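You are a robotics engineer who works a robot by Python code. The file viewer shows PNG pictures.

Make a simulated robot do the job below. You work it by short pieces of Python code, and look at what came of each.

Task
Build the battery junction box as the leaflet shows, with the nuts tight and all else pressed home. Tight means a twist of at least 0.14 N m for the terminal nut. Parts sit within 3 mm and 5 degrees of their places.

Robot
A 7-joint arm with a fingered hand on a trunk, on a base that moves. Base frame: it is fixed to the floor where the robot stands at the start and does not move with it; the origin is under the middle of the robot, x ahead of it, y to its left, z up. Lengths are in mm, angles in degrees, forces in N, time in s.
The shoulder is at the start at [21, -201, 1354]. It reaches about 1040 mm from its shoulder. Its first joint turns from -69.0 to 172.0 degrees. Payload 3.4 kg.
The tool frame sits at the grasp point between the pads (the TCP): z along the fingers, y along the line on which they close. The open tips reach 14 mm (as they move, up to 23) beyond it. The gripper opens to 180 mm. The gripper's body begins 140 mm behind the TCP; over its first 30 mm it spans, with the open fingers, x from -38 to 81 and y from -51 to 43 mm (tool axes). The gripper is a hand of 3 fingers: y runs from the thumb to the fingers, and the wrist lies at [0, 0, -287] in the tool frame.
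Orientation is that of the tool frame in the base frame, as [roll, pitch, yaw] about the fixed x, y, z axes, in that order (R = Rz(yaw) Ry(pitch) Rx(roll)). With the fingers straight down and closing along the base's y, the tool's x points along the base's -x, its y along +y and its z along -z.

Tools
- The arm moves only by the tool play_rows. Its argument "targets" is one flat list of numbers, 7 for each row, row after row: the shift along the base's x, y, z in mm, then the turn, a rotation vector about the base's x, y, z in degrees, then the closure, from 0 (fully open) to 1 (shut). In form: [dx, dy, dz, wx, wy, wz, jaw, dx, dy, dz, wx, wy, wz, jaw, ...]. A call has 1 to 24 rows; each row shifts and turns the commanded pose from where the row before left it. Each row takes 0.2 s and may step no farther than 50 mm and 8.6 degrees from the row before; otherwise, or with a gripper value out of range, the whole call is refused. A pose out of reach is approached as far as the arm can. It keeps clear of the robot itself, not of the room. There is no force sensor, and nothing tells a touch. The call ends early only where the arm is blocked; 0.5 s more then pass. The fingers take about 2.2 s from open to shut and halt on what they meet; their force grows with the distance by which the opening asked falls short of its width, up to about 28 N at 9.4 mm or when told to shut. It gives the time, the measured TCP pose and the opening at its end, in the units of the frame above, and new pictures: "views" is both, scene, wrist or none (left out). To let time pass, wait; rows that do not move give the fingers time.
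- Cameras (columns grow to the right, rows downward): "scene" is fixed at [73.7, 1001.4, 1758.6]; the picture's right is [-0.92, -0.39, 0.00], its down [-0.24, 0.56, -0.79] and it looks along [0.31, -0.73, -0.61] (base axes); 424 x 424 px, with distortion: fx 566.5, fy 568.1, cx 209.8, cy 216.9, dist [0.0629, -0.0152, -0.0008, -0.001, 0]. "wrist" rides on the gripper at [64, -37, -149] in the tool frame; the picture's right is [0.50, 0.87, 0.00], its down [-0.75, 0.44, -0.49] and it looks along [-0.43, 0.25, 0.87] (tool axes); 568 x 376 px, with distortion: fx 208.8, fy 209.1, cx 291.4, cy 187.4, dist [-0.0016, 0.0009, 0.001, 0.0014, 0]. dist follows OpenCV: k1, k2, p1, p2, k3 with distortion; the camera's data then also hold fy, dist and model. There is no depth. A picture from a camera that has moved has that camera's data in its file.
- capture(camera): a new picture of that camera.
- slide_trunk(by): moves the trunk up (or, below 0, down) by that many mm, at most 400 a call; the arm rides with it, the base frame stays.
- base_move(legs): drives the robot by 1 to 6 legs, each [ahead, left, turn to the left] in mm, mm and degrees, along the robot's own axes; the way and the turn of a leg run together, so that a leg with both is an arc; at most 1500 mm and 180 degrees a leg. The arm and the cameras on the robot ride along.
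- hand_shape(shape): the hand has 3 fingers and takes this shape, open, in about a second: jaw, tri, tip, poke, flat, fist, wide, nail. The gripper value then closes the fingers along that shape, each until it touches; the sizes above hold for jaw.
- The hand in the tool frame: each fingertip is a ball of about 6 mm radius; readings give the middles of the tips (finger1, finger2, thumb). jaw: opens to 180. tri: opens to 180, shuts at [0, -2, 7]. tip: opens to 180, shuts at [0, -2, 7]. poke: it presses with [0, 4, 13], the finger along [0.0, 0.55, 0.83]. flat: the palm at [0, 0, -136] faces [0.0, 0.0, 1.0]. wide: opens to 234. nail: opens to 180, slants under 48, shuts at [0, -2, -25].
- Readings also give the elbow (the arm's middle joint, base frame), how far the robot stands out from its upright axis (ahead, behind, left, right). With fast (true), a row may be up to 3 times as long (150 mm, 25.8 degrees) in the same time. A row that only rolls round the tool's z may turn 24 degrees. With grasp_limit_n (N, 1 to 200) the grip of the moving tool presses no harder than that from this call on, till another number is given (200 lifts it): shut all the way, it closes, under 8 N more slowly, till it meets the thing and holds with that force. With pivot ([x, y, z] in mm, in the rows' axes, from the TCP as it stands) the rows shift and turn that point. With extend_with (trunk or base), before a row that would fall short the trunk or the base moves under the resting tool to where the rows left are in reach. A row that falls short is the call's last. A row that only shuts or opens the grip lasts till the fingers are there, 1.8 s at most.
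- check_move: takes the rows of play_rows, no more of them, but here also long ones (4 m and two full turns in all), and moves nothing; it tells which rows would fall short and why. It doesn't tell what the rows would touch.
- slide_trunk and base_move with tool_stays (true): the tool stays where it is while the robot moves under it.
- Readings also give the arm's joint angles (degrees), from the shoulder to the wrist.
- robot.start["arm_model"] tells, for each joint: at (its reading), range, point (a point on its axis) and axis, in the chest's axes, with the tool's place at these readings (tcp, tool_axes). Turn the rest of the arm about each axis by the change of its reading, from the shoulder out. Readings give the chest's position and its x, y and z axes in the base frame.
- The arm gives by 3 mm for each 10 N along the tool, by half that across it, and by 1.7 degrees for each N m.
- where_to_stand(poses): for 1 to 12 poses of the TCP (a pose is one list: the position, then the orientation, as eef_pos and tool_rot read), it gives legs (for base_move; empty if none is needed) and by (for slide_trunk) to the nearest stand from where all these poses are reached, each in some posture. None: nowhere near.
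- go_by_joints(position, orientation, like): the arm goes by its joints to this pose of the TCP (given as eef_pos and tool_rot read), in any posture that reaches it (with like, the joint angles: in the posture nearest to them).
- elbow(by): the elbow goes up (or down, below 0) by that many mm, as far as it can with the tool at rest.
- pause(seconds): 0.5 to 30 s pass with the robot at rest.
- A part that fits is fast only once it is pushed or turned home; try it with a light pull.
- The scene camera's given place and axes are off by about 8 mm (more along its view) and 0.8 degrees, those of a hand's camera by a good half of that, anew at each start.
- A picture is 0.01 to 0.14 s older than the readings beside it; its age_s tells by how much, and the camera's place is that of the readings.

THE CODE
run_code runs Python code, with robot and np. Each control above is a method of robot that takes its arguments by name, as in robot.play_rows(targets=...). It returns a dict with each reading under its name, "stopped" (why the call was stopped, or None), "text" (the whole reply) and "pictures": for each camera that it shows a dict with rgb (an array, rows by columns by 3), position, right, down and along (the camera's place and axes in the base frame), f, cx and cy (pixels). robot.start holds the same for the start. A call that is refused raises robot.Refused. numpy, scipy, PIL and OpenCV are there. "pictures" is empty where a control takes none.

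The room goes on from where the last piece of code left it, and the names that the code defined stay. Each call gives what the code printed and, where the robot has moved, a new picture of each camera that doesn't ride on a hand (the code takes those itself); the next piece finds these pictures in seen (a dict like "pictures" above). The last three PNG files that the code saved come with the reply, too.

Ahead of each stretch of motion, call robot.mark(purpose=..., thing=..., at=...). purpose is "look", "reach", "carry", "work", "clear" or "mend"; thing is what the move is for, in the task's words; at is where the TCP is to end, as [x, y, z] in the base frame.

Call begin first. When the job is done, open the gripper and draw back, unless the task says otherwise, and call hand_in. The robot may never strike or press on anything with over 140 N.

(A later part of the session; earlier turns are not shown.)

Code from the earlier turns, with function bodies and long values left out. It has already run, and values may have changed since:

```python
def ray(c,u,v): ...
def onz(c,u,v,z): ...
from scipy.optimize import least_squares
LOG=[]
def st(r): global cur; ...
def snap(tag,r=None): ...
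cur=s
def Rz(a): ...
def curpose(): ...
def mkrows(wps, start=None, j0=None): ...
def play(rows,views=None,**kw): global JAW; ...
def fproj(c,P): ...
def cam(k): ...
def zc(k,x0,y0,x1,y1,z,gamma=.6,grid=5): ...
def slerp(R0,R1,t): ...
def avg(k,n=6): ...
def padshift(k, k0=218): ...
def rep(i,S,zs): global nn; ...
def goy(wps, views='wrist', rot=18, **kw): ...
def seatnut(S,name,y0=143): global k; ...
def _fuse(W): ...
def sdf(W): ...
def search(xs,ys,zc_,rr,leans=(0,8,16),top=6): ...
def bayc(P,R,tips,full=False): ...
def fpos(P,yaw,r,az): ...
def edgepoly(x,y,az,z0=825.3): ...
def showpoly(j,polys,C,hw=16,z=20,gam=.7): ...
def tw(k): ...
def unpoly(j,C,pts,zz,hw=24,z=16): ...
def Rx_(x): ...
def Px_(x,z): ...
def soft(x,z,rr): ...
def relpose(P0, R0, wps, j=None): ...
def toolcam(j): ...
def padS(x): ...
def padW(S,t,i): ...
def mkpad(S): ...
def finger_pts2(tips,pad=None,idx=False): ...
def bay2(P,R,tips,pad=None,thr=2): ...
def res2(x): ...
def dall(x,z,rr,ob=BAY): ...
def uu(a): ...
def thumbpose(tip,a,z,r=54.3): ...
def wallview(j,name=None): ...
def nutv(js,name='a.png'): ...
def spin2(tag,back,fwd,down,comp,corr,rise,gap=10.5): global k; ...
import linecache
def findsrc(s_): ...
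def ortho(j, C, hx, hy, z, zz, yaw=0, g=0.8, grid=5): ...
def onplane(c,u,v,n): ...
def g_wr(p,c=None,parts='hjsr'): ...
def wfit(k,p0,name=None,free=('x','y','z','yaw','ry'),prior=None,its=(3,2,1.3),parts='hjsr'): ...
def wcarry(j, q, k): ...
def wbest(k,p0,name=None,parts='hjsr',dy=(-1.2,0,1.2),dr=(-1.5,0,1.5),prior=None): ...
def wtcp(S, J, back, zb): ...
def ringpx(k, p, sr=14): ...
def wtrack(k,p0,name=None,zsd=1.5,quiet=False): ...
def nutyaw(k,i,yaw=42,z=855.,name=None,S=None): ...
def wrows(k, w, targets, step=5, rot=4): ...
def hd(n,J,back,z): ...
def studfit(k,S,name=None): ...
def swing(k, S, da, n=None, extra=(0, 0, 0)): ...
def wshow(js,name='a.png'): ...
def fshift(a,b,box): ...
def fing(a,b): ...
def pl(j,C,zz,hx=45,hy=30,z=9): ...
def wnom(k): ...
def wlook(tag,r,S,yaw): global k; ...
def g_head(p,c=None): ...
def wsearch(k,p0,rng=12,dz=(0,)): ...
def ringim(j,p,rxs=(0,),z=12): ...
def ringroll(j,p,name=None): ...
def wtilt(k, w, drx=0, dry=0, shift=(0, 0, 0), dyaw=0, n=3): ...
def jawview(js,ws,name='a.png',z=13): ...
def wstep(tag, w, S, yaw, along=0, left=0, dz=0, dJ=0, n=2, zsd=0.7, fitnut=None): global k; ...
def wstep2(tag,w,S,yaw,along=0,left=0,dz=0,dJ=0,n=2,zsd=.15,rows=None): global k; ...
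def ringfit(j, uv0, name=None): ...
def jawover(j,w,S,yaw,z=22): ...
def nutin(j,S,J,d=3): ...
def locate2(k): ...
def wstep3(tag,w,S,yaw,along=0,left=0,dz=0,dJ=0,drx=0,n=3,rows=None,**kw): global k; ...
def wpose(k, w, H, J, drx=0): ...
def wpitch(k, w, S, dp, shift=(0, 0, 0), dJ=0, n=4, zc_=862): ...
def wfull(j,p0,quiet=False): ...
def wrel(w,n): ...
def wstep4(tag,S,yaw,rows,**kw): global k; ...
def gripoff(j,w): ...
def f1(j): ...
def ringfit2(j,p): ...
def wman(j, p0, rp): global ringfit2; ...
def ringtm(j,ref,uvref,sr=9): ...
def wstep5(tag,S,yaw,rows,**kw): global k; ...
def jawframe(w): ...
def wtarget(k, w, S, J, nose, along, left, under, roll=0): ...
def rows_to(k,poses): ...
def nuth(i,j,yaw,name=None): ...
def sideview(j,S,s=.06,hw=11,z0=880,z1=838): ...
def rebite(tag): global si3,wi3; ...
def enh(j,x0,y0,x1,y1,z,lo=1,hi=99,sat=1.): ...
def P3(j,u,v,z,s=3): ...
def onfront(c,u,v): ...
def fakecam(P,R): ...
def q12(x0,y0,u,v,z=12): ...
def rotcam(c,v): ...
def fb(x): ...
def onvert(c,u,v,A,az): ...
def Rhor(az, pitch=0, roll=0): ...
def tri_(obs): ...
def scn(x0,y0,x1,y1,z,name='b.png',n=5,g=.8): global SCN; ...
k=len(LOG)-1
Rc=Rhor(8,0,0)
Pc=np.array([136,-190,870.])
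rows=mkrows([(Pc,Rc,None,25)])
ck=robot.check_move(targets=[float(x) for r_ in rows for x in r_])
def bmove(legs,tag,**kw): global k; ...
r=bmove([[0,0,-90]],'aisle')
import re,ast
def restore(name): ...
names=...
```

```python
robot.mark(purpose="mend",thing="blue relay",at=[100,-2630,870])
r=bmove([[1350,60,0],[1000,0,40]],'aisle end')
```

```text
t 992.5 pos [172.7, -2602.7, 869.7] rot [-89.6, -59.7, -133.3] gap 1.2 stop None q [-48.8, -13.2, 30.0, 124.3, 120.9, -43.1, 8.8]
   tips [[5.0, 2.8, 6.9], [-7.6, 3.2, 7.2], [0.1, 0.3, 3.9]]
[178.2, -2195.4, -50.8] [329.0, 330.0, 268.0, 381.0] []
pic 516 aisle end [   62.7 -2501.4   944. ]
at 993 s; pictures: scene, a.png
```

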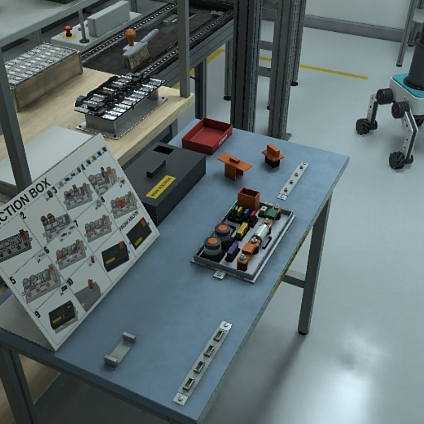

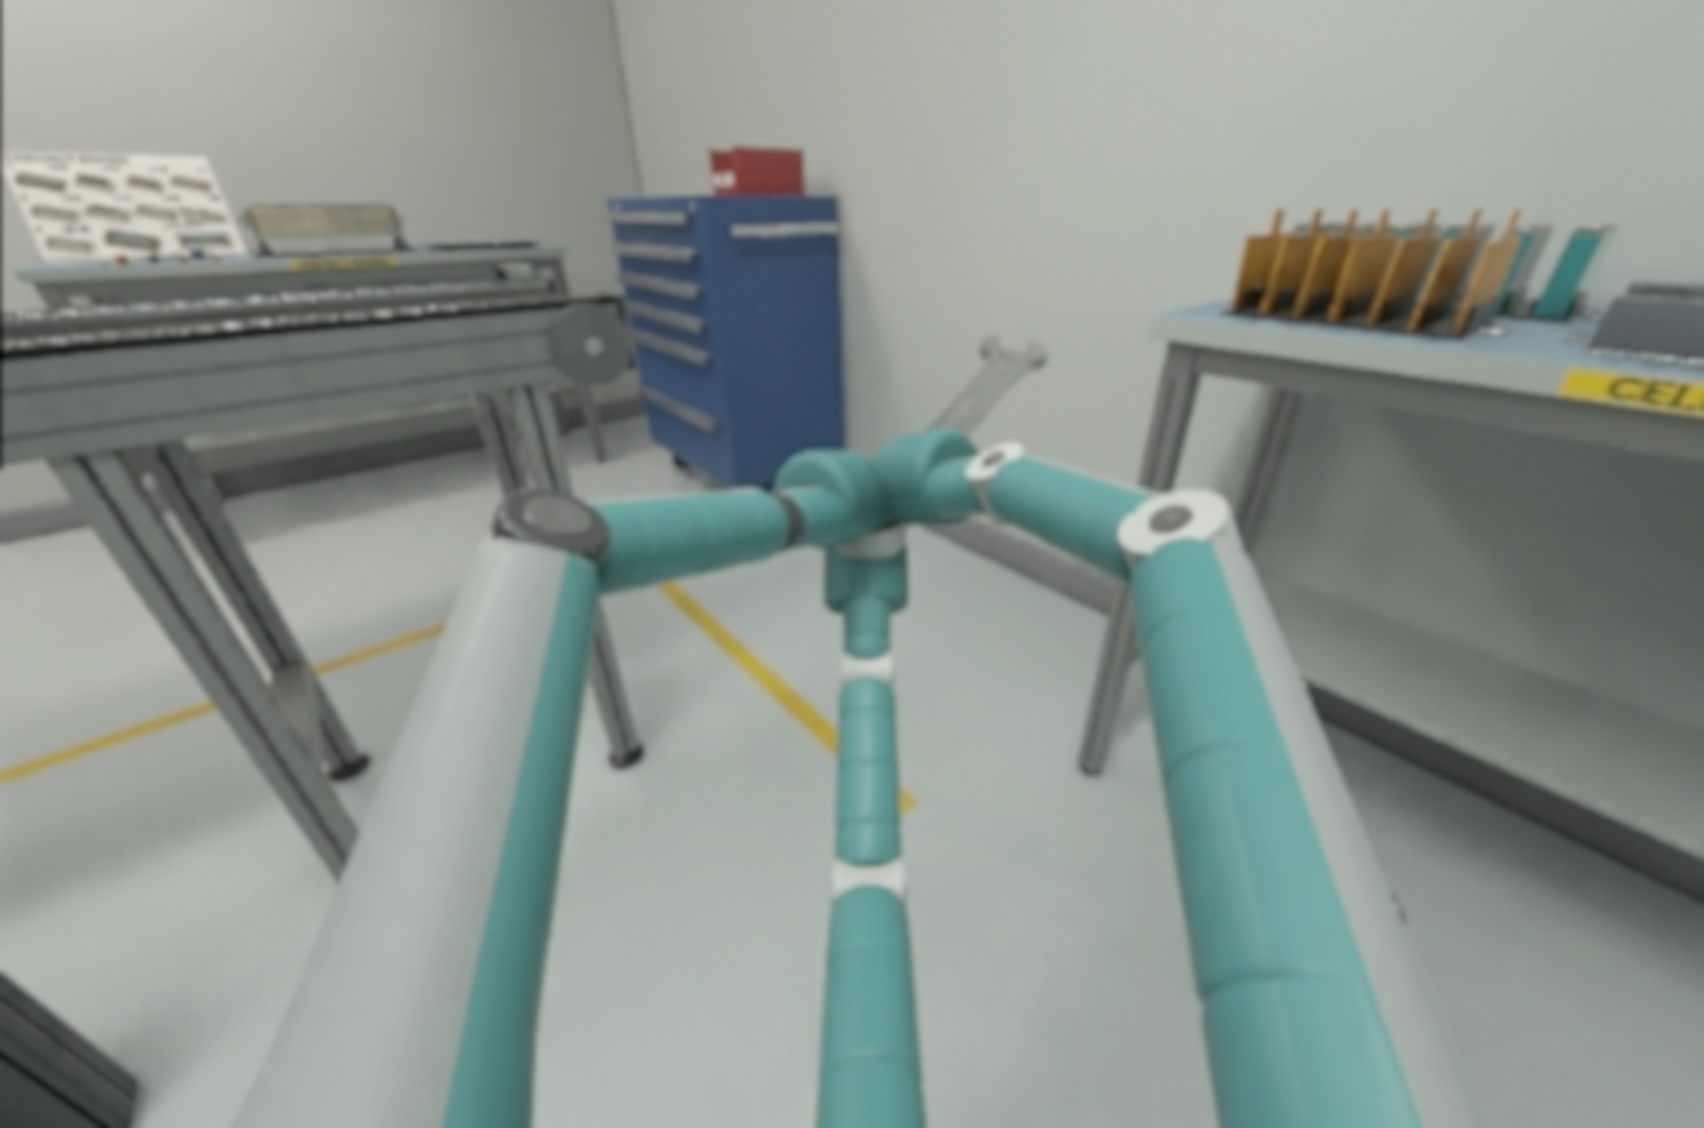

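```python
def tri3(obs,s=3,x0=(1000,-3000,800)):
    def f(x): return np.concatenate([fproj(cam(j),x[None])[0]-(np.array(uv)/s-.33) for j,uv in obs.items()])
    r_=least_squares(f,np.array(x0,float));return r_.x.round(),r_.fun.round(1)
print('conv end',tri3({516:(634,345),515:(603,252)}));print('conv leg',tri3({516:(626,757),515:(617,440)}))
print('table corner',tri3({516:(1155,315),515:(768,240)}));print('table leg',tri3({516:(1092,770),515:(784,405)}))
print('cart top right',tri3({516:(836,197),515:(562,203)}));print('cart top far left',tri3({516:(610,199),515:(405,207)}))
print('cart wheel',P3(516,680,470,0),'cart corner',P3(516,738,487,100),P3(516,738,487,70),'post',P3(516,135,1085,0),'far leg',P3(516,602,462,0),'wall',P3(516,0,543,0),P3(516,560,437,0),P3(516,1100,622,0),P3(516,935,530,0))
print(cur['elbow'],cur['chest position'])
```

```text
conv end (array([ 1011., -2908.,   766.]), array([-0.1, -0.5,  0.3,  1.3]))
conv leg (array([ 1042., -2752.,     7.]), array([-0., -0.,  0.,  0.]))
table corner (array([  404., -3273.,   827.]), array([ 0.3,  0.5, -1.2, -1.5]))
table leg (array([  395., -3374.,    13.]), array([-0.1, -0. ,  0.3,  0. ]))
cart top right (array([ 1726., -3917.,   967.]), array([ 0. , -0.1, -0. ,  0.2]))
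cart top far left (array([ 2324., -3478.,   964.]), array([-0. ,  0.3,  0. , -0.5]))
cart wheel [ 2389. -3593.     0.] cart corner [ 1854. -3542.   100.] [ 1917. -3579.    70.] post [  960. -2079.     0.] far leg [ 2709. -3400.     0.] wall [ 3367. -1665.     0.] [ 3182. -3395.     0.] [  638. -3846.     0.] [ 1290. -3936.    -0.]
[-79.2, -2087.2, 1051.0] [173.2, -2201.2, 1316.6]
at 993 s; pictures: none, as the robot has not moved
```

```python
def leg_to(a,b):
    # one leg (way and turn together) from pose a to pose b
    th=np.radians(b[2]-a[2]);d=Rz(-a[2])[:2,:2]@(np.array(b[:2],float)-a[:2])
    M=np.eye(2) if abs(th)<1e-6 else np.array([[np.sin(th),-(1-np.cos(th))],[1-np.cos(th),np.sin(th)]])/th
    v=np.linalg.solve(M,d);return [float(v[0]),float(v[1]),float(b[2]-a[2])]
def leg_path(a,L,n=20):
    out=[]
    for t in np.linspace(0,1,n+1):
        th=np.radians(L[2]*t);M=np.eye(2) if abs(th)<1e-6 else np.array([[np.sin(th),-(1-np.cos(th))],[1-np.cos(th),np.sin(th)]])/th
        out.append(np.r_[np.array(a[:2],float)+Rz(a[2])[:2,:2]@M@(np.array(L[:2])*t),a[2]+L[2]*t])
    return out
def poly_pts(P,s=25):
    P=np.array(P,float);return np.concatenate([np.linspace(P[i],P[i+1],int(np.linalg.norm(P[i+1]-P[i])/s)+2) for i in range(len(P)-1)])
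LOWOB={'table':poly_pts([(-500,-3260),(430,-3290),(410,-3900)]),'conv':poly_pts([(1050,-900),(1000,-2908),(1425,-2930),(1520,-900)]),'cart':poly_pts([(1660,-3920),(1670,-3520),(1745,-3460),(2330,-3470),(2330,-3920)]),
 'post':poly_pts([(940,-2060),(760,-2060),(760,-2260),(940,-2260)]),'far table':poly_pts([(2680,-3430),(2720,-2100)])}
HIOB={'wall':poly_pts([(0,-3860),(3200,-4000)]),'post':LOWOB['post'],'red box':poly_pts([(1750,-3900),(1750,-3680),(2100,-3680)])}
def boxd(p,b): q=np.maximum(np.maximum(np.array([b[0],b[2]])-p,p-np.array([b[1],b[3]])),0);return np.linalg.norm(q,axis=1).min()
def plan(wps,a=None,hi=(-335,480,-385,270)):
    a=np.array(cur['robot x, y, heading'] if a is None else a,float);legs=[]
    for b in wps:
        b=np.array(b,float);b[2]=a[2]+(b[2]-a[2]+180)%360-180;L=leg_to(a,b);legs.append(L);m={}
        for p in leg_path(a,L):
            Ri=Rz(-p[2])[:2,:2]
            for O,bx,t in ((LOWOB,(-290,250,-215,215),''),(HIOB,hi,'^')):
                for nm,pts in O.items(): m[t+nm]=min(m.get(t+nm,1e9),boxd((pts-p[:2])@Ri.T,bx))
        print(np.round(L),'->',b,[(n_,int(v)) for n_,v in sorted(m.items(),key=lambda t:t[1])[:3]]);a=b
    return legs
legs=plan([(480,-2750,-55),(800,-3190,-45),(1130,-3340,-3)])
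plan([(1560,-3215,30),(2050,-2800,60),(2150,-2300,85)],a=(1130,-3340,-3))
```

```text
[625. -94.  -4.] -> [  480. -2750.   -55.] [('^post', 140), ('conv', 202), ('table', 212)]
[543. -38.  10.] -> [  800. -3190.   -45.] [('^wall', 96), ('conv', 112), ('table', 117)]
[371.  -3.  42.] -> [ 1130. -3340.    -3.] [('^wall', 64), ('table', 82), ('conv', 125)]
[454.  21.  33.] -> [ 1560. -3215.    30.] [('^red box', 7), ('cart', 52), ('conv', 99)]
[647. -54.  30.] -> [ 2050. -2800.    60.] [('cart', 42), ('^red box', 64), ('conv', 99)]
[511.  55.  25.] -> [ 2150. -2300.    85.] [('conv', 294), ('far table', 303), ('cart', 307)]
at 993 s; pictures: none, as the robot has not moved
```

```python
legs=plan([(490,-2750,-55),(810,-3180,-43),(1130,-3340,0)])
h=cur['robot x, y, heading'][2];P,R=curpose()
rows=mkrows([(P+np.r_[uu(h+90)*70,70],Rhor(h+24,0,0),None,25)]);ck=robot.check_move(targets=[float(x) for r_ in rows for x in r_]);print(ck['text'][:100])
robot.mark(purpose="mend",thing="blue relay",at=[1420,-3520,1055])
r=play(rows);r=robot.slide_trunk(by=112);st(r);print(r['elbow'],r['stands out'])
r=bmove(legs,'bay')
```

```text
[631. -86.  -4.] -> [  490. -2750.   -55.] [('^post', 140), ('conv', 192), ('table', 213)]
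[535. -41.  12.] -> [  810. -3180.   -43.] [('conv', 100), ('^wall', 110), ('table', 124)]
[365. -32.  43.] -> [ 1130. -3340.     0.] [('^wall', 82), ('table', 85), ('conv', 113)]
every row is in reach
fingertips at the last pose, as now bent (base frame): [[231.0, -2566.0, 942.0
t 994.6 pos [227.4, -2558.2, 938.3] rot [-89.9, -59.9, -116.8] gap 1.2 stop None q [-54.4, -2.9, 23.5, 137.1, 113.6, -42.5, 21.6]
   tips [[5.0, 2.8, 6.9], [-7.6, 3.2, 7.2], [0.1, 0.3, 3.9]]
t 996.4 pos [227.4, -2559.1, 1050.7] rot [-90.0, -59.9, -116.8] gap 1.2 stop None q [-54.4, -2.9, 23.2, 137.1, 112.7, -42.1, 22.2]
   tips [[5.0, 2.8, 6.9], [-7.6, 3.2, 7.2], [0.1, 0.3, 3.9]]
[-150.1, -2109.2, 1182.8] [331.0, 355.0, 268.0, 365.0]
t 1005.0 pos [1446.6, -3548.7, 1051.1] rot [-90.1, -60.0, -66.2] gap 1.2 stop None q [-54.5, -2.9, 23.3, 137.2, 112.8, -42.2, 22.3]
   tips [[5.0, 2.8, 6.9], [-7.6, 3.2, 7.2], [0.1, 0.3, 3.9]]
[1138.0, -3356.9, -0.6] [331.0, 355.0, 264.0, 365.0] []
pic 517 bay [ 1311.4 -3607.2  1126.9]
at 1005 s; pictures: scene, a.png
```

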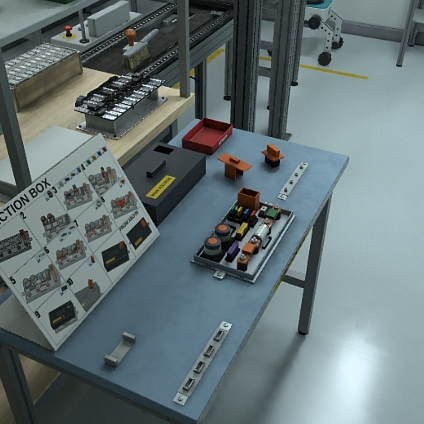

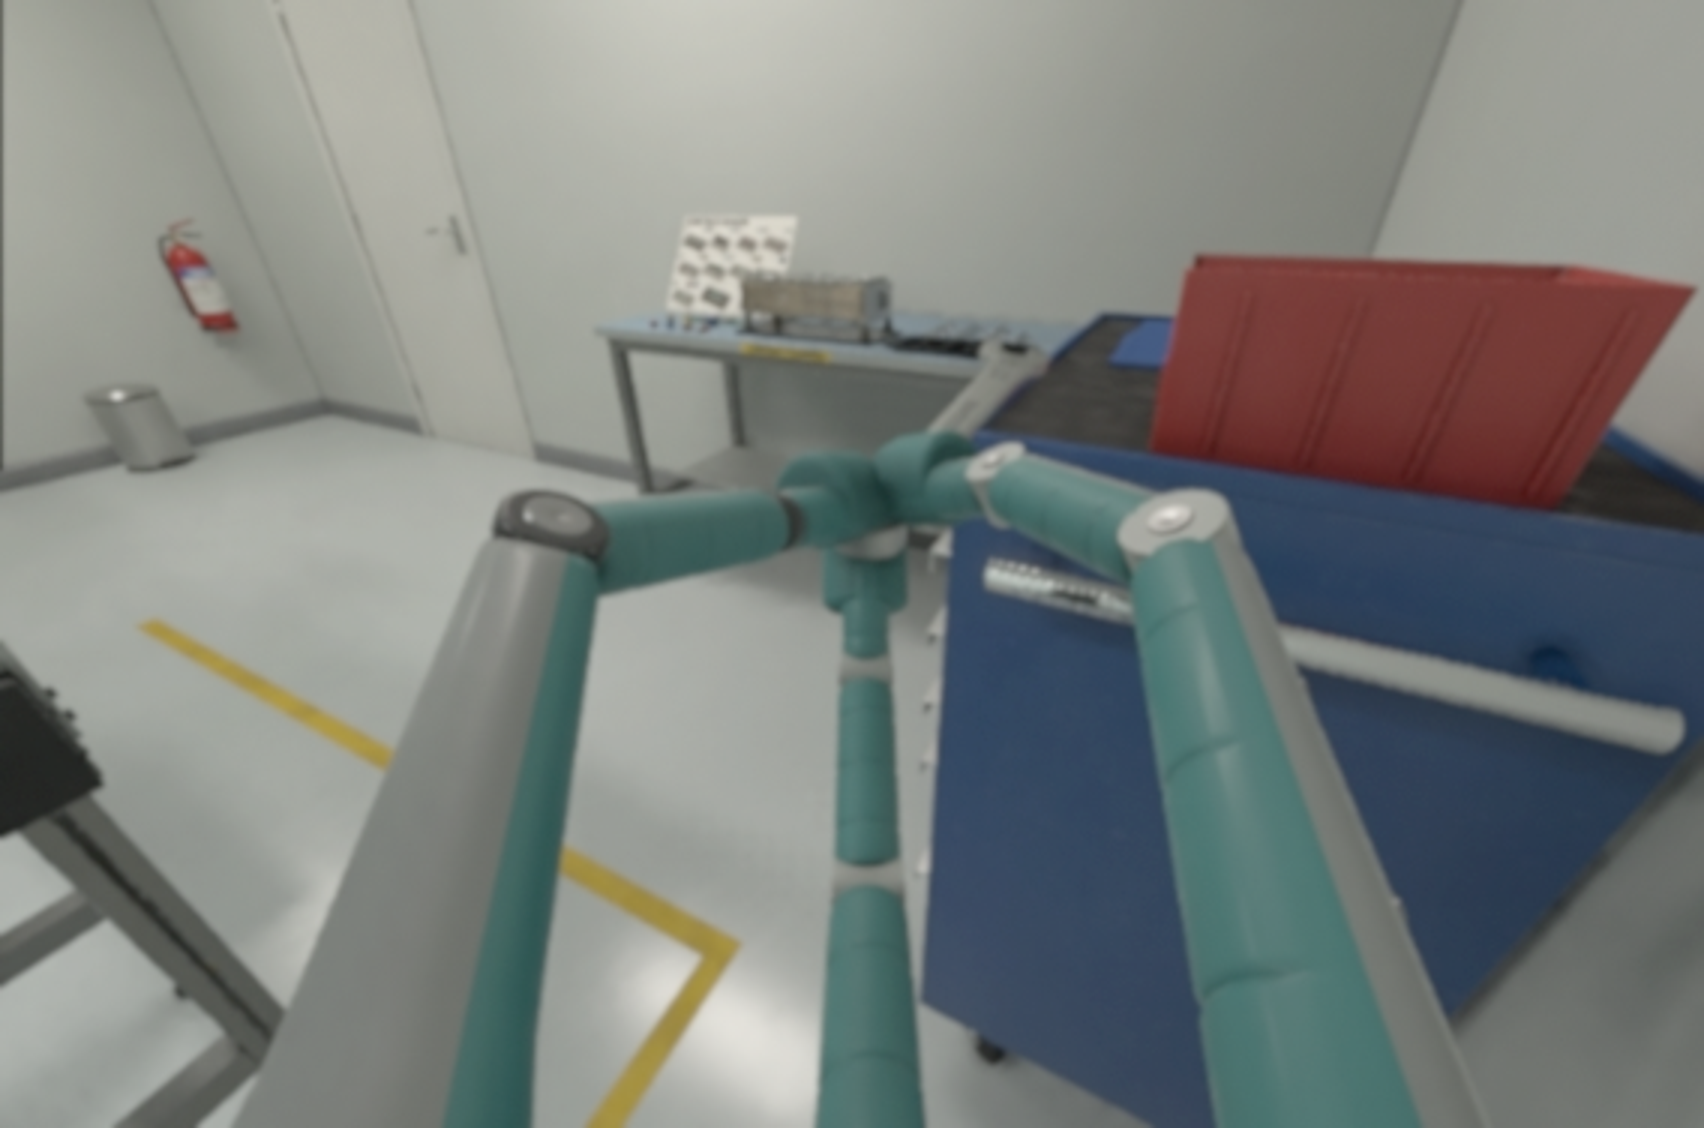

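```python
print('cart top corner',tri3({517:(962,428),516:(700,198)}),P3(517,962,428,967),'bottom',P3(517,922,1000,90),tri3({517:(922,1000),516:(738,487)}))
print('handle end',tri3({517:(990,577),516:(733,231)}))
print('red box',P3(517,1152,450,967),tri3({517:(1197,257),516:(712,151)}),tri3({517:(1697,288),516:(803,151)}))
print('conv far corner',P3(517,102,780,800),P3(517,102,780,830),'leg',P3(517,290,1030,150))
print('far table leg',P3(517,648,492,0),'bin',P3(517,130,470,0),P3(517,195,460,0),'corner',P3(517,325,412,0),'wall',P3(517,0,490,0),'yellow',P3(517,145,625,0),P3(517,738,942,0))
```

```text
cart top corner (array([ 1775., -3482.,   970.]), array([ 0.1,  0.4, -0.6, -1.1])) [ 1787. -3478.   967.] bottom [ 1790. -3477.    90.] (array([ 1764., -3484.,   146.]), array([ 0.1,  0.2, -0.6, -0.2]))
handle end (array([ 1703., -3529.,   888.]), array([ 0.1,  0.1, -0.3, -0.3]))
red box [ 1792. -3618.   967.] (array([ 1916., -3623.,  1084.]), array([ 0. ,  0.2, -0.2, -0.6])) (array([ 1790., -3848.,  1085.]), array([ 0. ,  0.1, -0.3, -0.3]))
conv far corner [ 1377. -3033.   800.] [ 1371. -3087.   830.] leg [ 1389. -2705.   150.]
far table leg [ 3295. -1650.     0.] bin [2524.  884.    0.] [2723.  761.    0.] corner [3502. 1069.    0.] wall [2166. 1103.    0.] yellow [1877. -910.    0.] [ 1791. -3139.     0.]
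at 1005 s; pictures: none, as the robot has not moved
```

```python
LOWOB['cart']=poly_pts([(1690,-3920),(1690,-3520),(1775,-3455),(2330,-3455),(2330,-3920)]);LOWOB['conv']=poly_pts([(1050,-900),(1000,-2908),(1410,-2950),(1520,-900)]);HIOB['red box']=poly_pts([(1780,-3900),(1785,-3615),(2000,-3615)])
legs=plan([(1520,-3230,30),(1960,-2900,48),(2200,-2300,88),(2230,-900,92),(2230,-450,105)],hi=(-355,480,-370,270))
robot.mark(purpose="mend",thing="blue relay",at=[2330,-100,1051])
r=bmove(legs,'behind bench')
```

```text
[407.  26.  31.] -> [ 1520. -3230.    30.] [('^red box', 0), ('cart', 74), ('conv', 82)]
[552. -21.  18.] -> [ 1960. -2900.    48.] [('^red box', 56), ('cart', 76), ('conv', 82)]
[660.   2.  40.] -> [ 2200. -2300.    88.] [('cart', 195), ('conv', 197), ('^red box', 203)]
[1400.  -30.    4.] -> [2230. -900.   92.] [('far table', 286), ('conv', 491), ('cart', 859)]
[446. -67.  13.] -> [2230. -450.  105.] [('conv', 494), ('far table', 955), ('^post', 1303)]
t 1022.3 pos [2268.5, -87.5, 1050.5] rot [-90.2, -59.8, 40.5] gap 1.1 stop None q [-54.6, -2.9, 23.1, 137.3, 112.7, -42.1, 22.3]
   tips [[5.0, 2.8, 6.9], [-8.3, 2.1, 7.6], [0.1, 0.3, 3.9]]
[2174.6, -442.8, 106.2] [332.0, 353.0, 270.0, 365.0] []
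pic 518 behind bench [2365.7 -199.5 1126.3]
at 1022 s; pictures: scene, a.png
```

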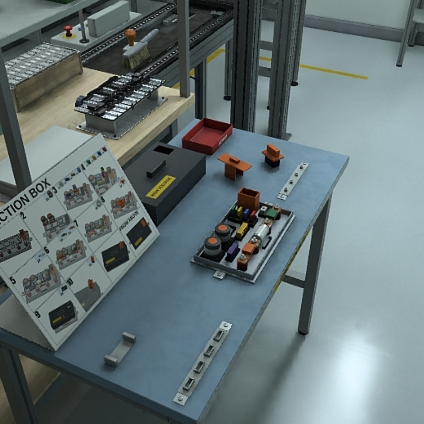

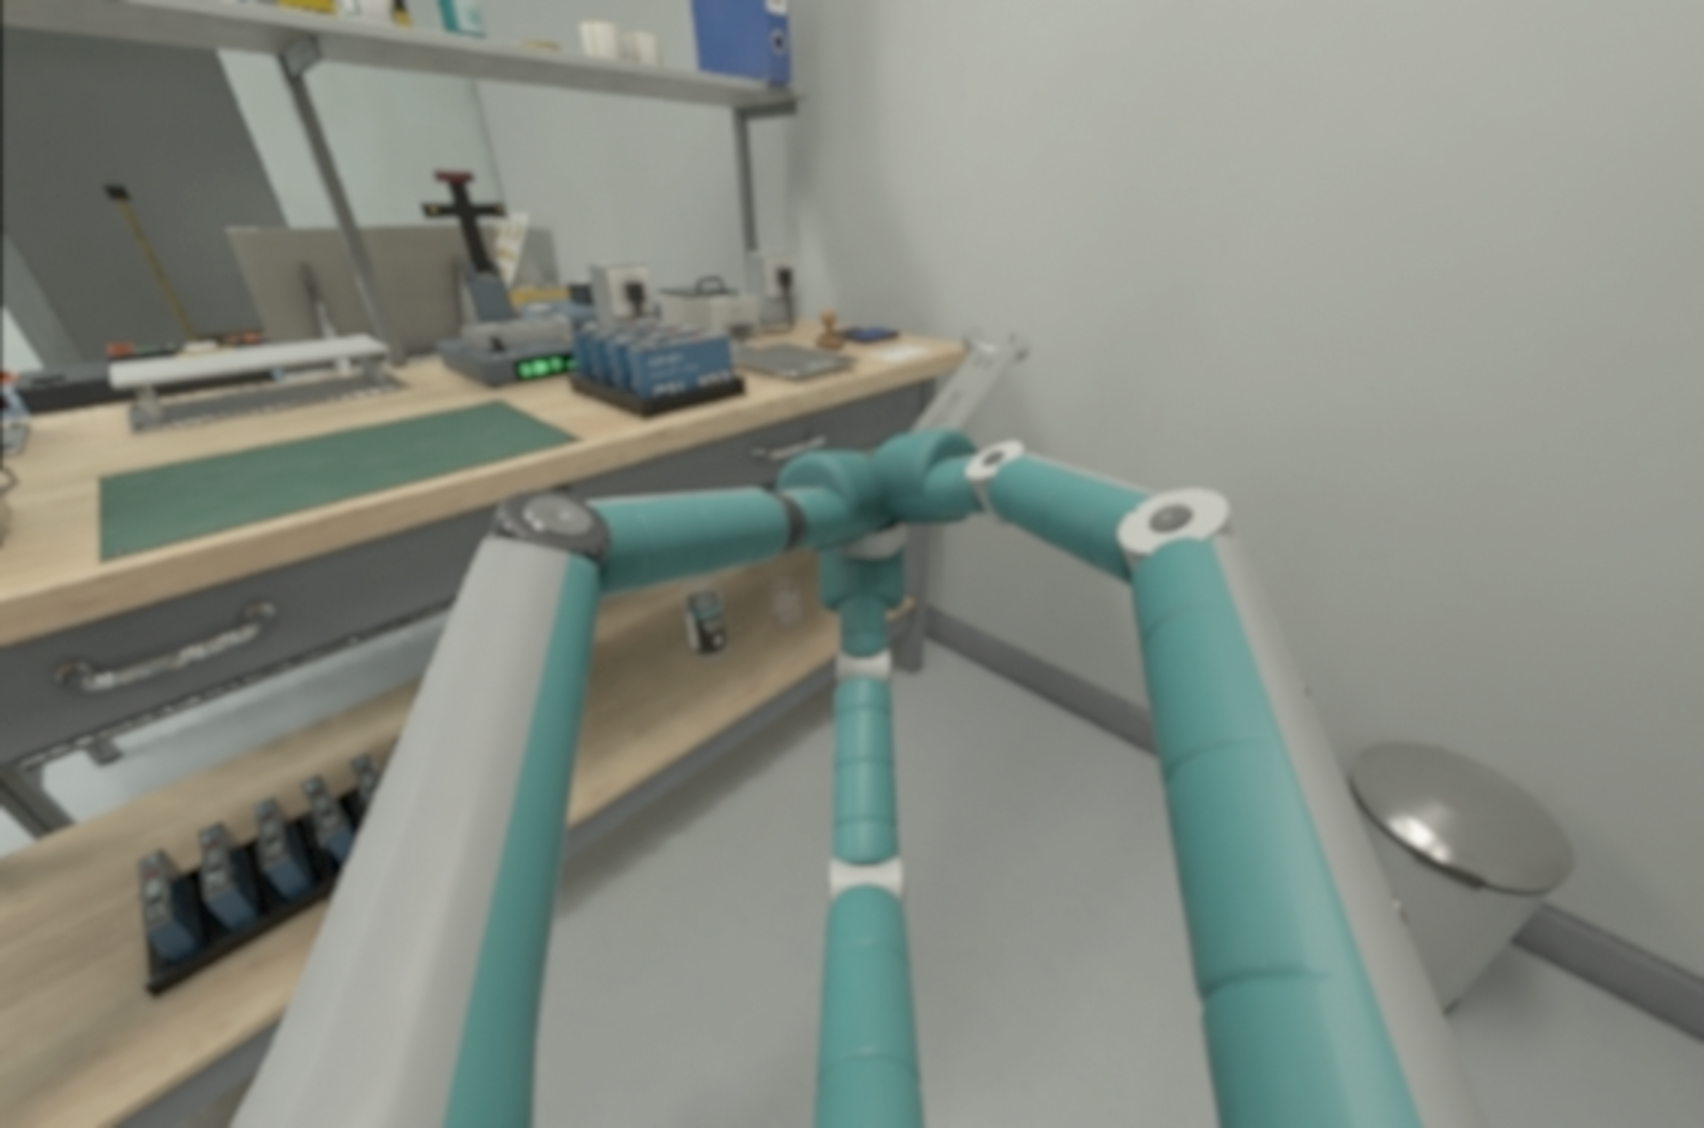

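```python
print('leg foot',P3(k,893,668,0),P3(k,922,672,0),'wall foot',P3(k,928,640,0),P3(k,1150,752,0),P3(k,1520,945,0),P3(k,1700,1035,0))
print('shelf edge z243',[P3(k,u,v,243).tolist() for u,v in ((100,1110),(565,815),(835,650),(905,605))])
print('rail low z164',[P3(k,u,v,164).tolist() for u,v in ((190,1112),(565,858),(835,680))])
for z in (880,900,920): print('top edge',z,[P3(k,u,v,z).tolist() for u,v in ((0,605),(480,483),(800,388),(965,345))],'far edge',[P3(k,u,v,z).tolist() for u,v in ((30,420),(420,358))])
for z in (1350,1400,1450): print('upper shelf',z,[P3(k,u,v,z).tolist() for u,v in ((120,0),(500,55),(800,92))])
print('bin',P3(k,1450,1008,0),P3(k,1350,775,420),P3(k,1570,865,420))
cS=cam('S');print('bench corner from scene cam',[onz(cS,778/4-.4,375/4-.4,z).round().tolist() for z in (880,900,920)])
print(tri3({518:(30,420),514:(1400,268)}) if 0 else '')
enh(k,180,160,340,300,9).save('b.png')
```

```text
leg foot [1531.  885.    0.] [1604.  922.    0.] wall foot [1532. 1052.    0.] [2186. 1030.    0.] [2832.  994.    0.] [3039.  991.    0.]
shelf edge z243 [[1498.0, -518.0, 243.0], [1525.0, 7.0, 243.0], [1571.0, 617.0, 243.0], [1583.0, 863.0, 243.0]]
rail low z164 [[1508.0, -478.0, 164.0], [1533.0, -17.0, 164.0], [1576.0, 607.0, 164.0]]
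top edge 880 [[1660.0, -306.0, 880.0], [1689.0, -1.0, 880.0], [1673.0, 459.0, 880.0], [1688.0, 892.0, 880.0]] far edge [[1011.0, -284.0, 880.0], [988.0, 174.0, 880.0]]
top edge 900 [[1718.0, -297.0, 900.0], [1745.0, -17.0, 900.0], [1730.0, 405.0, 900.0], [1744.0, 802.0, 900.0]] far edge [[1123.0, -277.0, 900.0], [1102.0, 143.0, 900.0]]
top edge 920 [[1776.0, -288.0, 920.0], [1801.0, -33.0, 920.0], [1787.0, 351.0, 920.0], [1800.0, 712.0, 920.0]] far edge [[1234.0, -270.0, 920.0], [1216.0, 113.0, 920.0]]
upper shelf 1350 [[934.0, -2.0, 1350.0], [949.0, 465.0, 1350.0], [1042.0, 1116.0, 1350.0]]
upper shelf 1400 [[622.0, 41.0, 1400.0], [639.0, 610.0, 1400.0], [753.0, 1404.0, 1400.0]]
upper shelf 1450 [[309.0, 83.0, 1450.0], [330.0, 755.0, 1450.0], [464.0, 1691.0, 1450.0]]
bin [2741.  790.    0.] [2484.  708.  420.] [2708.  714.  420.]
bench corner from scene cam [[853.0, -660.0, 880.0], [835.0, -622.0, 900.0], [817.0, -584.0, 920.0]]
at 1022 s; pictures: b.png
```

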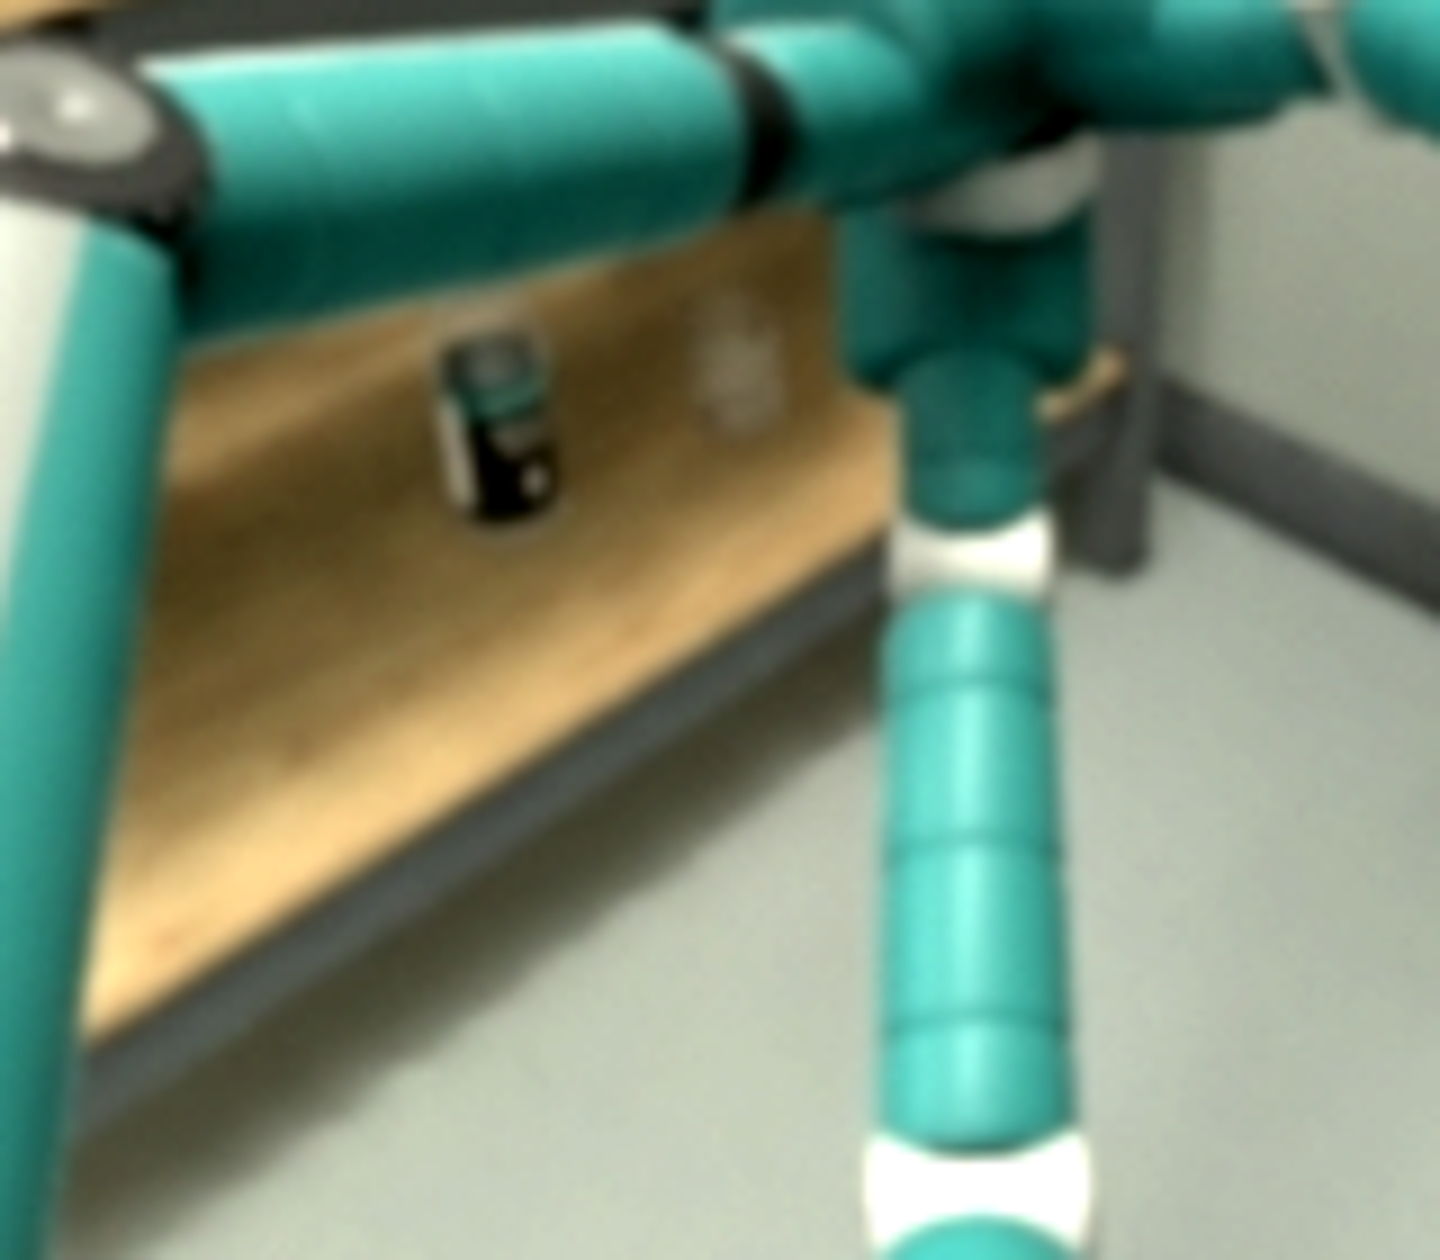

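```python
def headtool(j,uv):
    c=toolcam(j);d=ray(c,*uv);d=d/np.linalg.norm(d);o=np.array(c['position']);C=np.r_[uu(150)*4,5];b=(o-C)@d;t=-b+np.sqrt(b*b-((o-C)@(o-C)-150.2**2));H=o+t*d
    print('head in tool',H.round(1),'fwd %.1f, camera side %.1f, off %.1f'%(H[2],H[:2]@uu(-30),H[:2]@uu(60)));return H
zc(k,305,100,360,150,16,.9,5).save('a.png')
HT=headtool(k,(333,116))
LOWOB.update(bench=poly_pts([(1540,-700),(1660,950)]),bin=np.array([2610,850])+145*np.array([uu(a) for a in range(0,360,10)]),wall=poly_pts([(1500,1053),(3000,992)]))
HIOB['wall2']=LOWOB['wall']
legs=plan([(2200,100,175),(2200,560,220)],hi=(-355,480,-370,270))
for th in (22,24,26):
    R_=Rhor(160,th,90);W=np.array([1675,780,154.]);T=W+287*R_[:,2];print(th,T.round(),(T+R_@HT).round(),(T+R_@[64,-37,-149]).round())
```

```text
head in tool [ 40.8  44.2 142.2] fwd 142.2, camera side 13.2, off 58.7
[ 345. -463.   69.] -> [2200.  100.  175.] [('bench', 325), ('bin', 425), ('^wall2', 529)]
[-142. -450.   45.] -> [2200.  560.  220.] [('^wall2', 0), ('bin', 65), ('wall', 109)]
22 [1425.  871.   46.] [1276.  911.   48.] [1529.  754.  102.]
24 [1429.  870.   37.] [1280.  910.   33.] [1531.  754.   98.]
26 [1433.  868.   28.] [1284.  908.   19.] [1533.  753.   93.]
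at 1022 s; pictures: a.png
```

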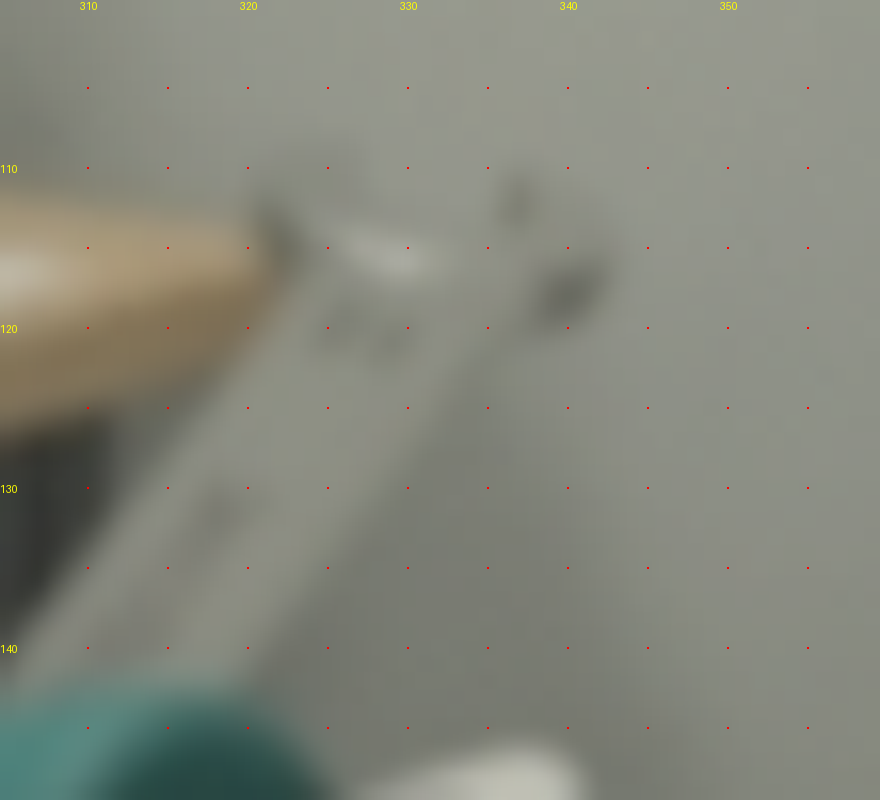

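```python
def rob(v):
    x,y,h=cur['robot x, y, heading'];return np.r_[np.array([x,y])+Rz(h)[:2,:2]@np.array(v[:2],float),v[2]]
def chk(rows,n=500):
    ck=robot.check_move(targets=[float(x) for r_ in rows[:24] for x in r_]);print(len(rows),ck['text'][:n]);return 'every row is in reach' in ck['text']
h=cur['robot x, y, heading'][2];P,R=curpose();W0=P-287*R[:,2];R1=Rhor(h-53,90,90);W1=rob((160,-315,1090))
w_=[((W0+(W1-W0)*t)+287*slerp(R,R1,t)[:,2],slerp(R,R1,t),None,45) for t in np.linspace(0,1,13)[1:]]
rows=mkrows(w_)
robot.mark(purpose="mend",thing="blue relay",at=[1875,700,803])
if chk(rows):
    r=play(rows);print(r['elbow'],r['stands out'])
    legs=plan([(2200,100,175),(2200,540,220)],hi=(-290,300,-400,270))
```

```text
12 every row is in reach
fingertips at the last pose, as now bent (base frame): [[2434.0, -197.0, 797.0], [2439.0, -210.0, 797.0], [2434.0, -203.0, 800.0]]
t 1026.0 pos [2432.7, -204.8, 802.3] rot [179.8, 0.0, 113.7] gap 0.8 stop None q [-39.8, 6.0, 4.2, 131.0, 6.9, -91.4, 83.4]
   tips [[5.0, 2.8, 6.9], [-7.8, 1.1, 7.2], [0.5, 1.2, 3.6]]
[2465.0, -566.9, 1114.5] [277.0, 268.0, 270.0, 358.0]
[ 345. -463.   69.] -> [2200.  100.  175.] [('bench', 325), ('bin', 425), ('^wall2', 510)]
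[-136. -431.   45.] -> [2200.  540.  220.] [('^wall2', 0), ('bin', 78), ('wall', 129)]
at 1026 s; pictures: scene
```

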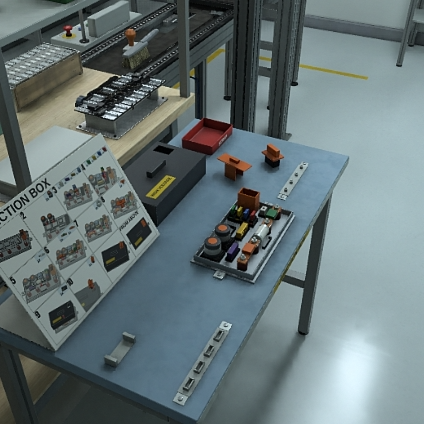

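```python
r=bmove(legs,'at bench stand')
if not r['stopped']:
    r=robot.slide_trunk(by=-400);st(r);print(r['text'][-420:]);snap('bench stand lower');k=len(LOG)-1;avg(k,3);zc(k,0,0,568,376,3,.7,0).save('b.png')
```

```text
t 1032.3 pos [1891.4, 678.4, 803.4] rot [-180.0, 0.0, -133.6] gap 0.8 stop None q [-39.7, 6.1, 4.3, 131.1, 7.2, -91.5, 83.4]
   tips [[5.0, 2.8, 6.9], [-7.8, 1.1, 7.2], [0.5, 1.2, 3.6]]
[2208.3, 531.4, -140.8] [287.0, 279.0, 263.0, 358.0] []
pic 519 at bench stand [1873.7  605.8  953.4]
t 1037.7 pos [1891.5, 675.9, 403.4] rot [-179.9, 0.1, -133.6] gap 0.8 stop None q [-31.3, -10.9, 14.9, 135.7, 4.2, -86.0, 64.3]
   tips [[5.6, 3.2, 7.3], [-7.8, 1.1, 7.2], [0.5, 1.2, 3.6]]
ingertips: [[5.6, 3.2, 7.3], [-7.8, 1.1, 7.2], [0.5, 1.2, 3.6]]
joint angles: [-31.3, -10.9, 14.9, 135.7, 4.2, -86.0, 64.3]
elbow: [2247.6, 740.0, 747.8]
trunk travel left (down, up): [-135.0, 408.0]
robot x, y, heading: [2208.5, 531.1, -140.8]
stands out: [332.0, 278.0, 263.0, 360.0]
chest position: [2138.1, 477.4, 1027.7]
chest axes: [[-0.74, -0.6009, -0.3021], [0.6297, -0.7768, 0.0029], [-0.2364, -0.1881, 0.9533]]
pic 520 bench stand lower [1874.5  605.5  553.8]
at 1038 s; pictures: scene, a.png, b.png
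```

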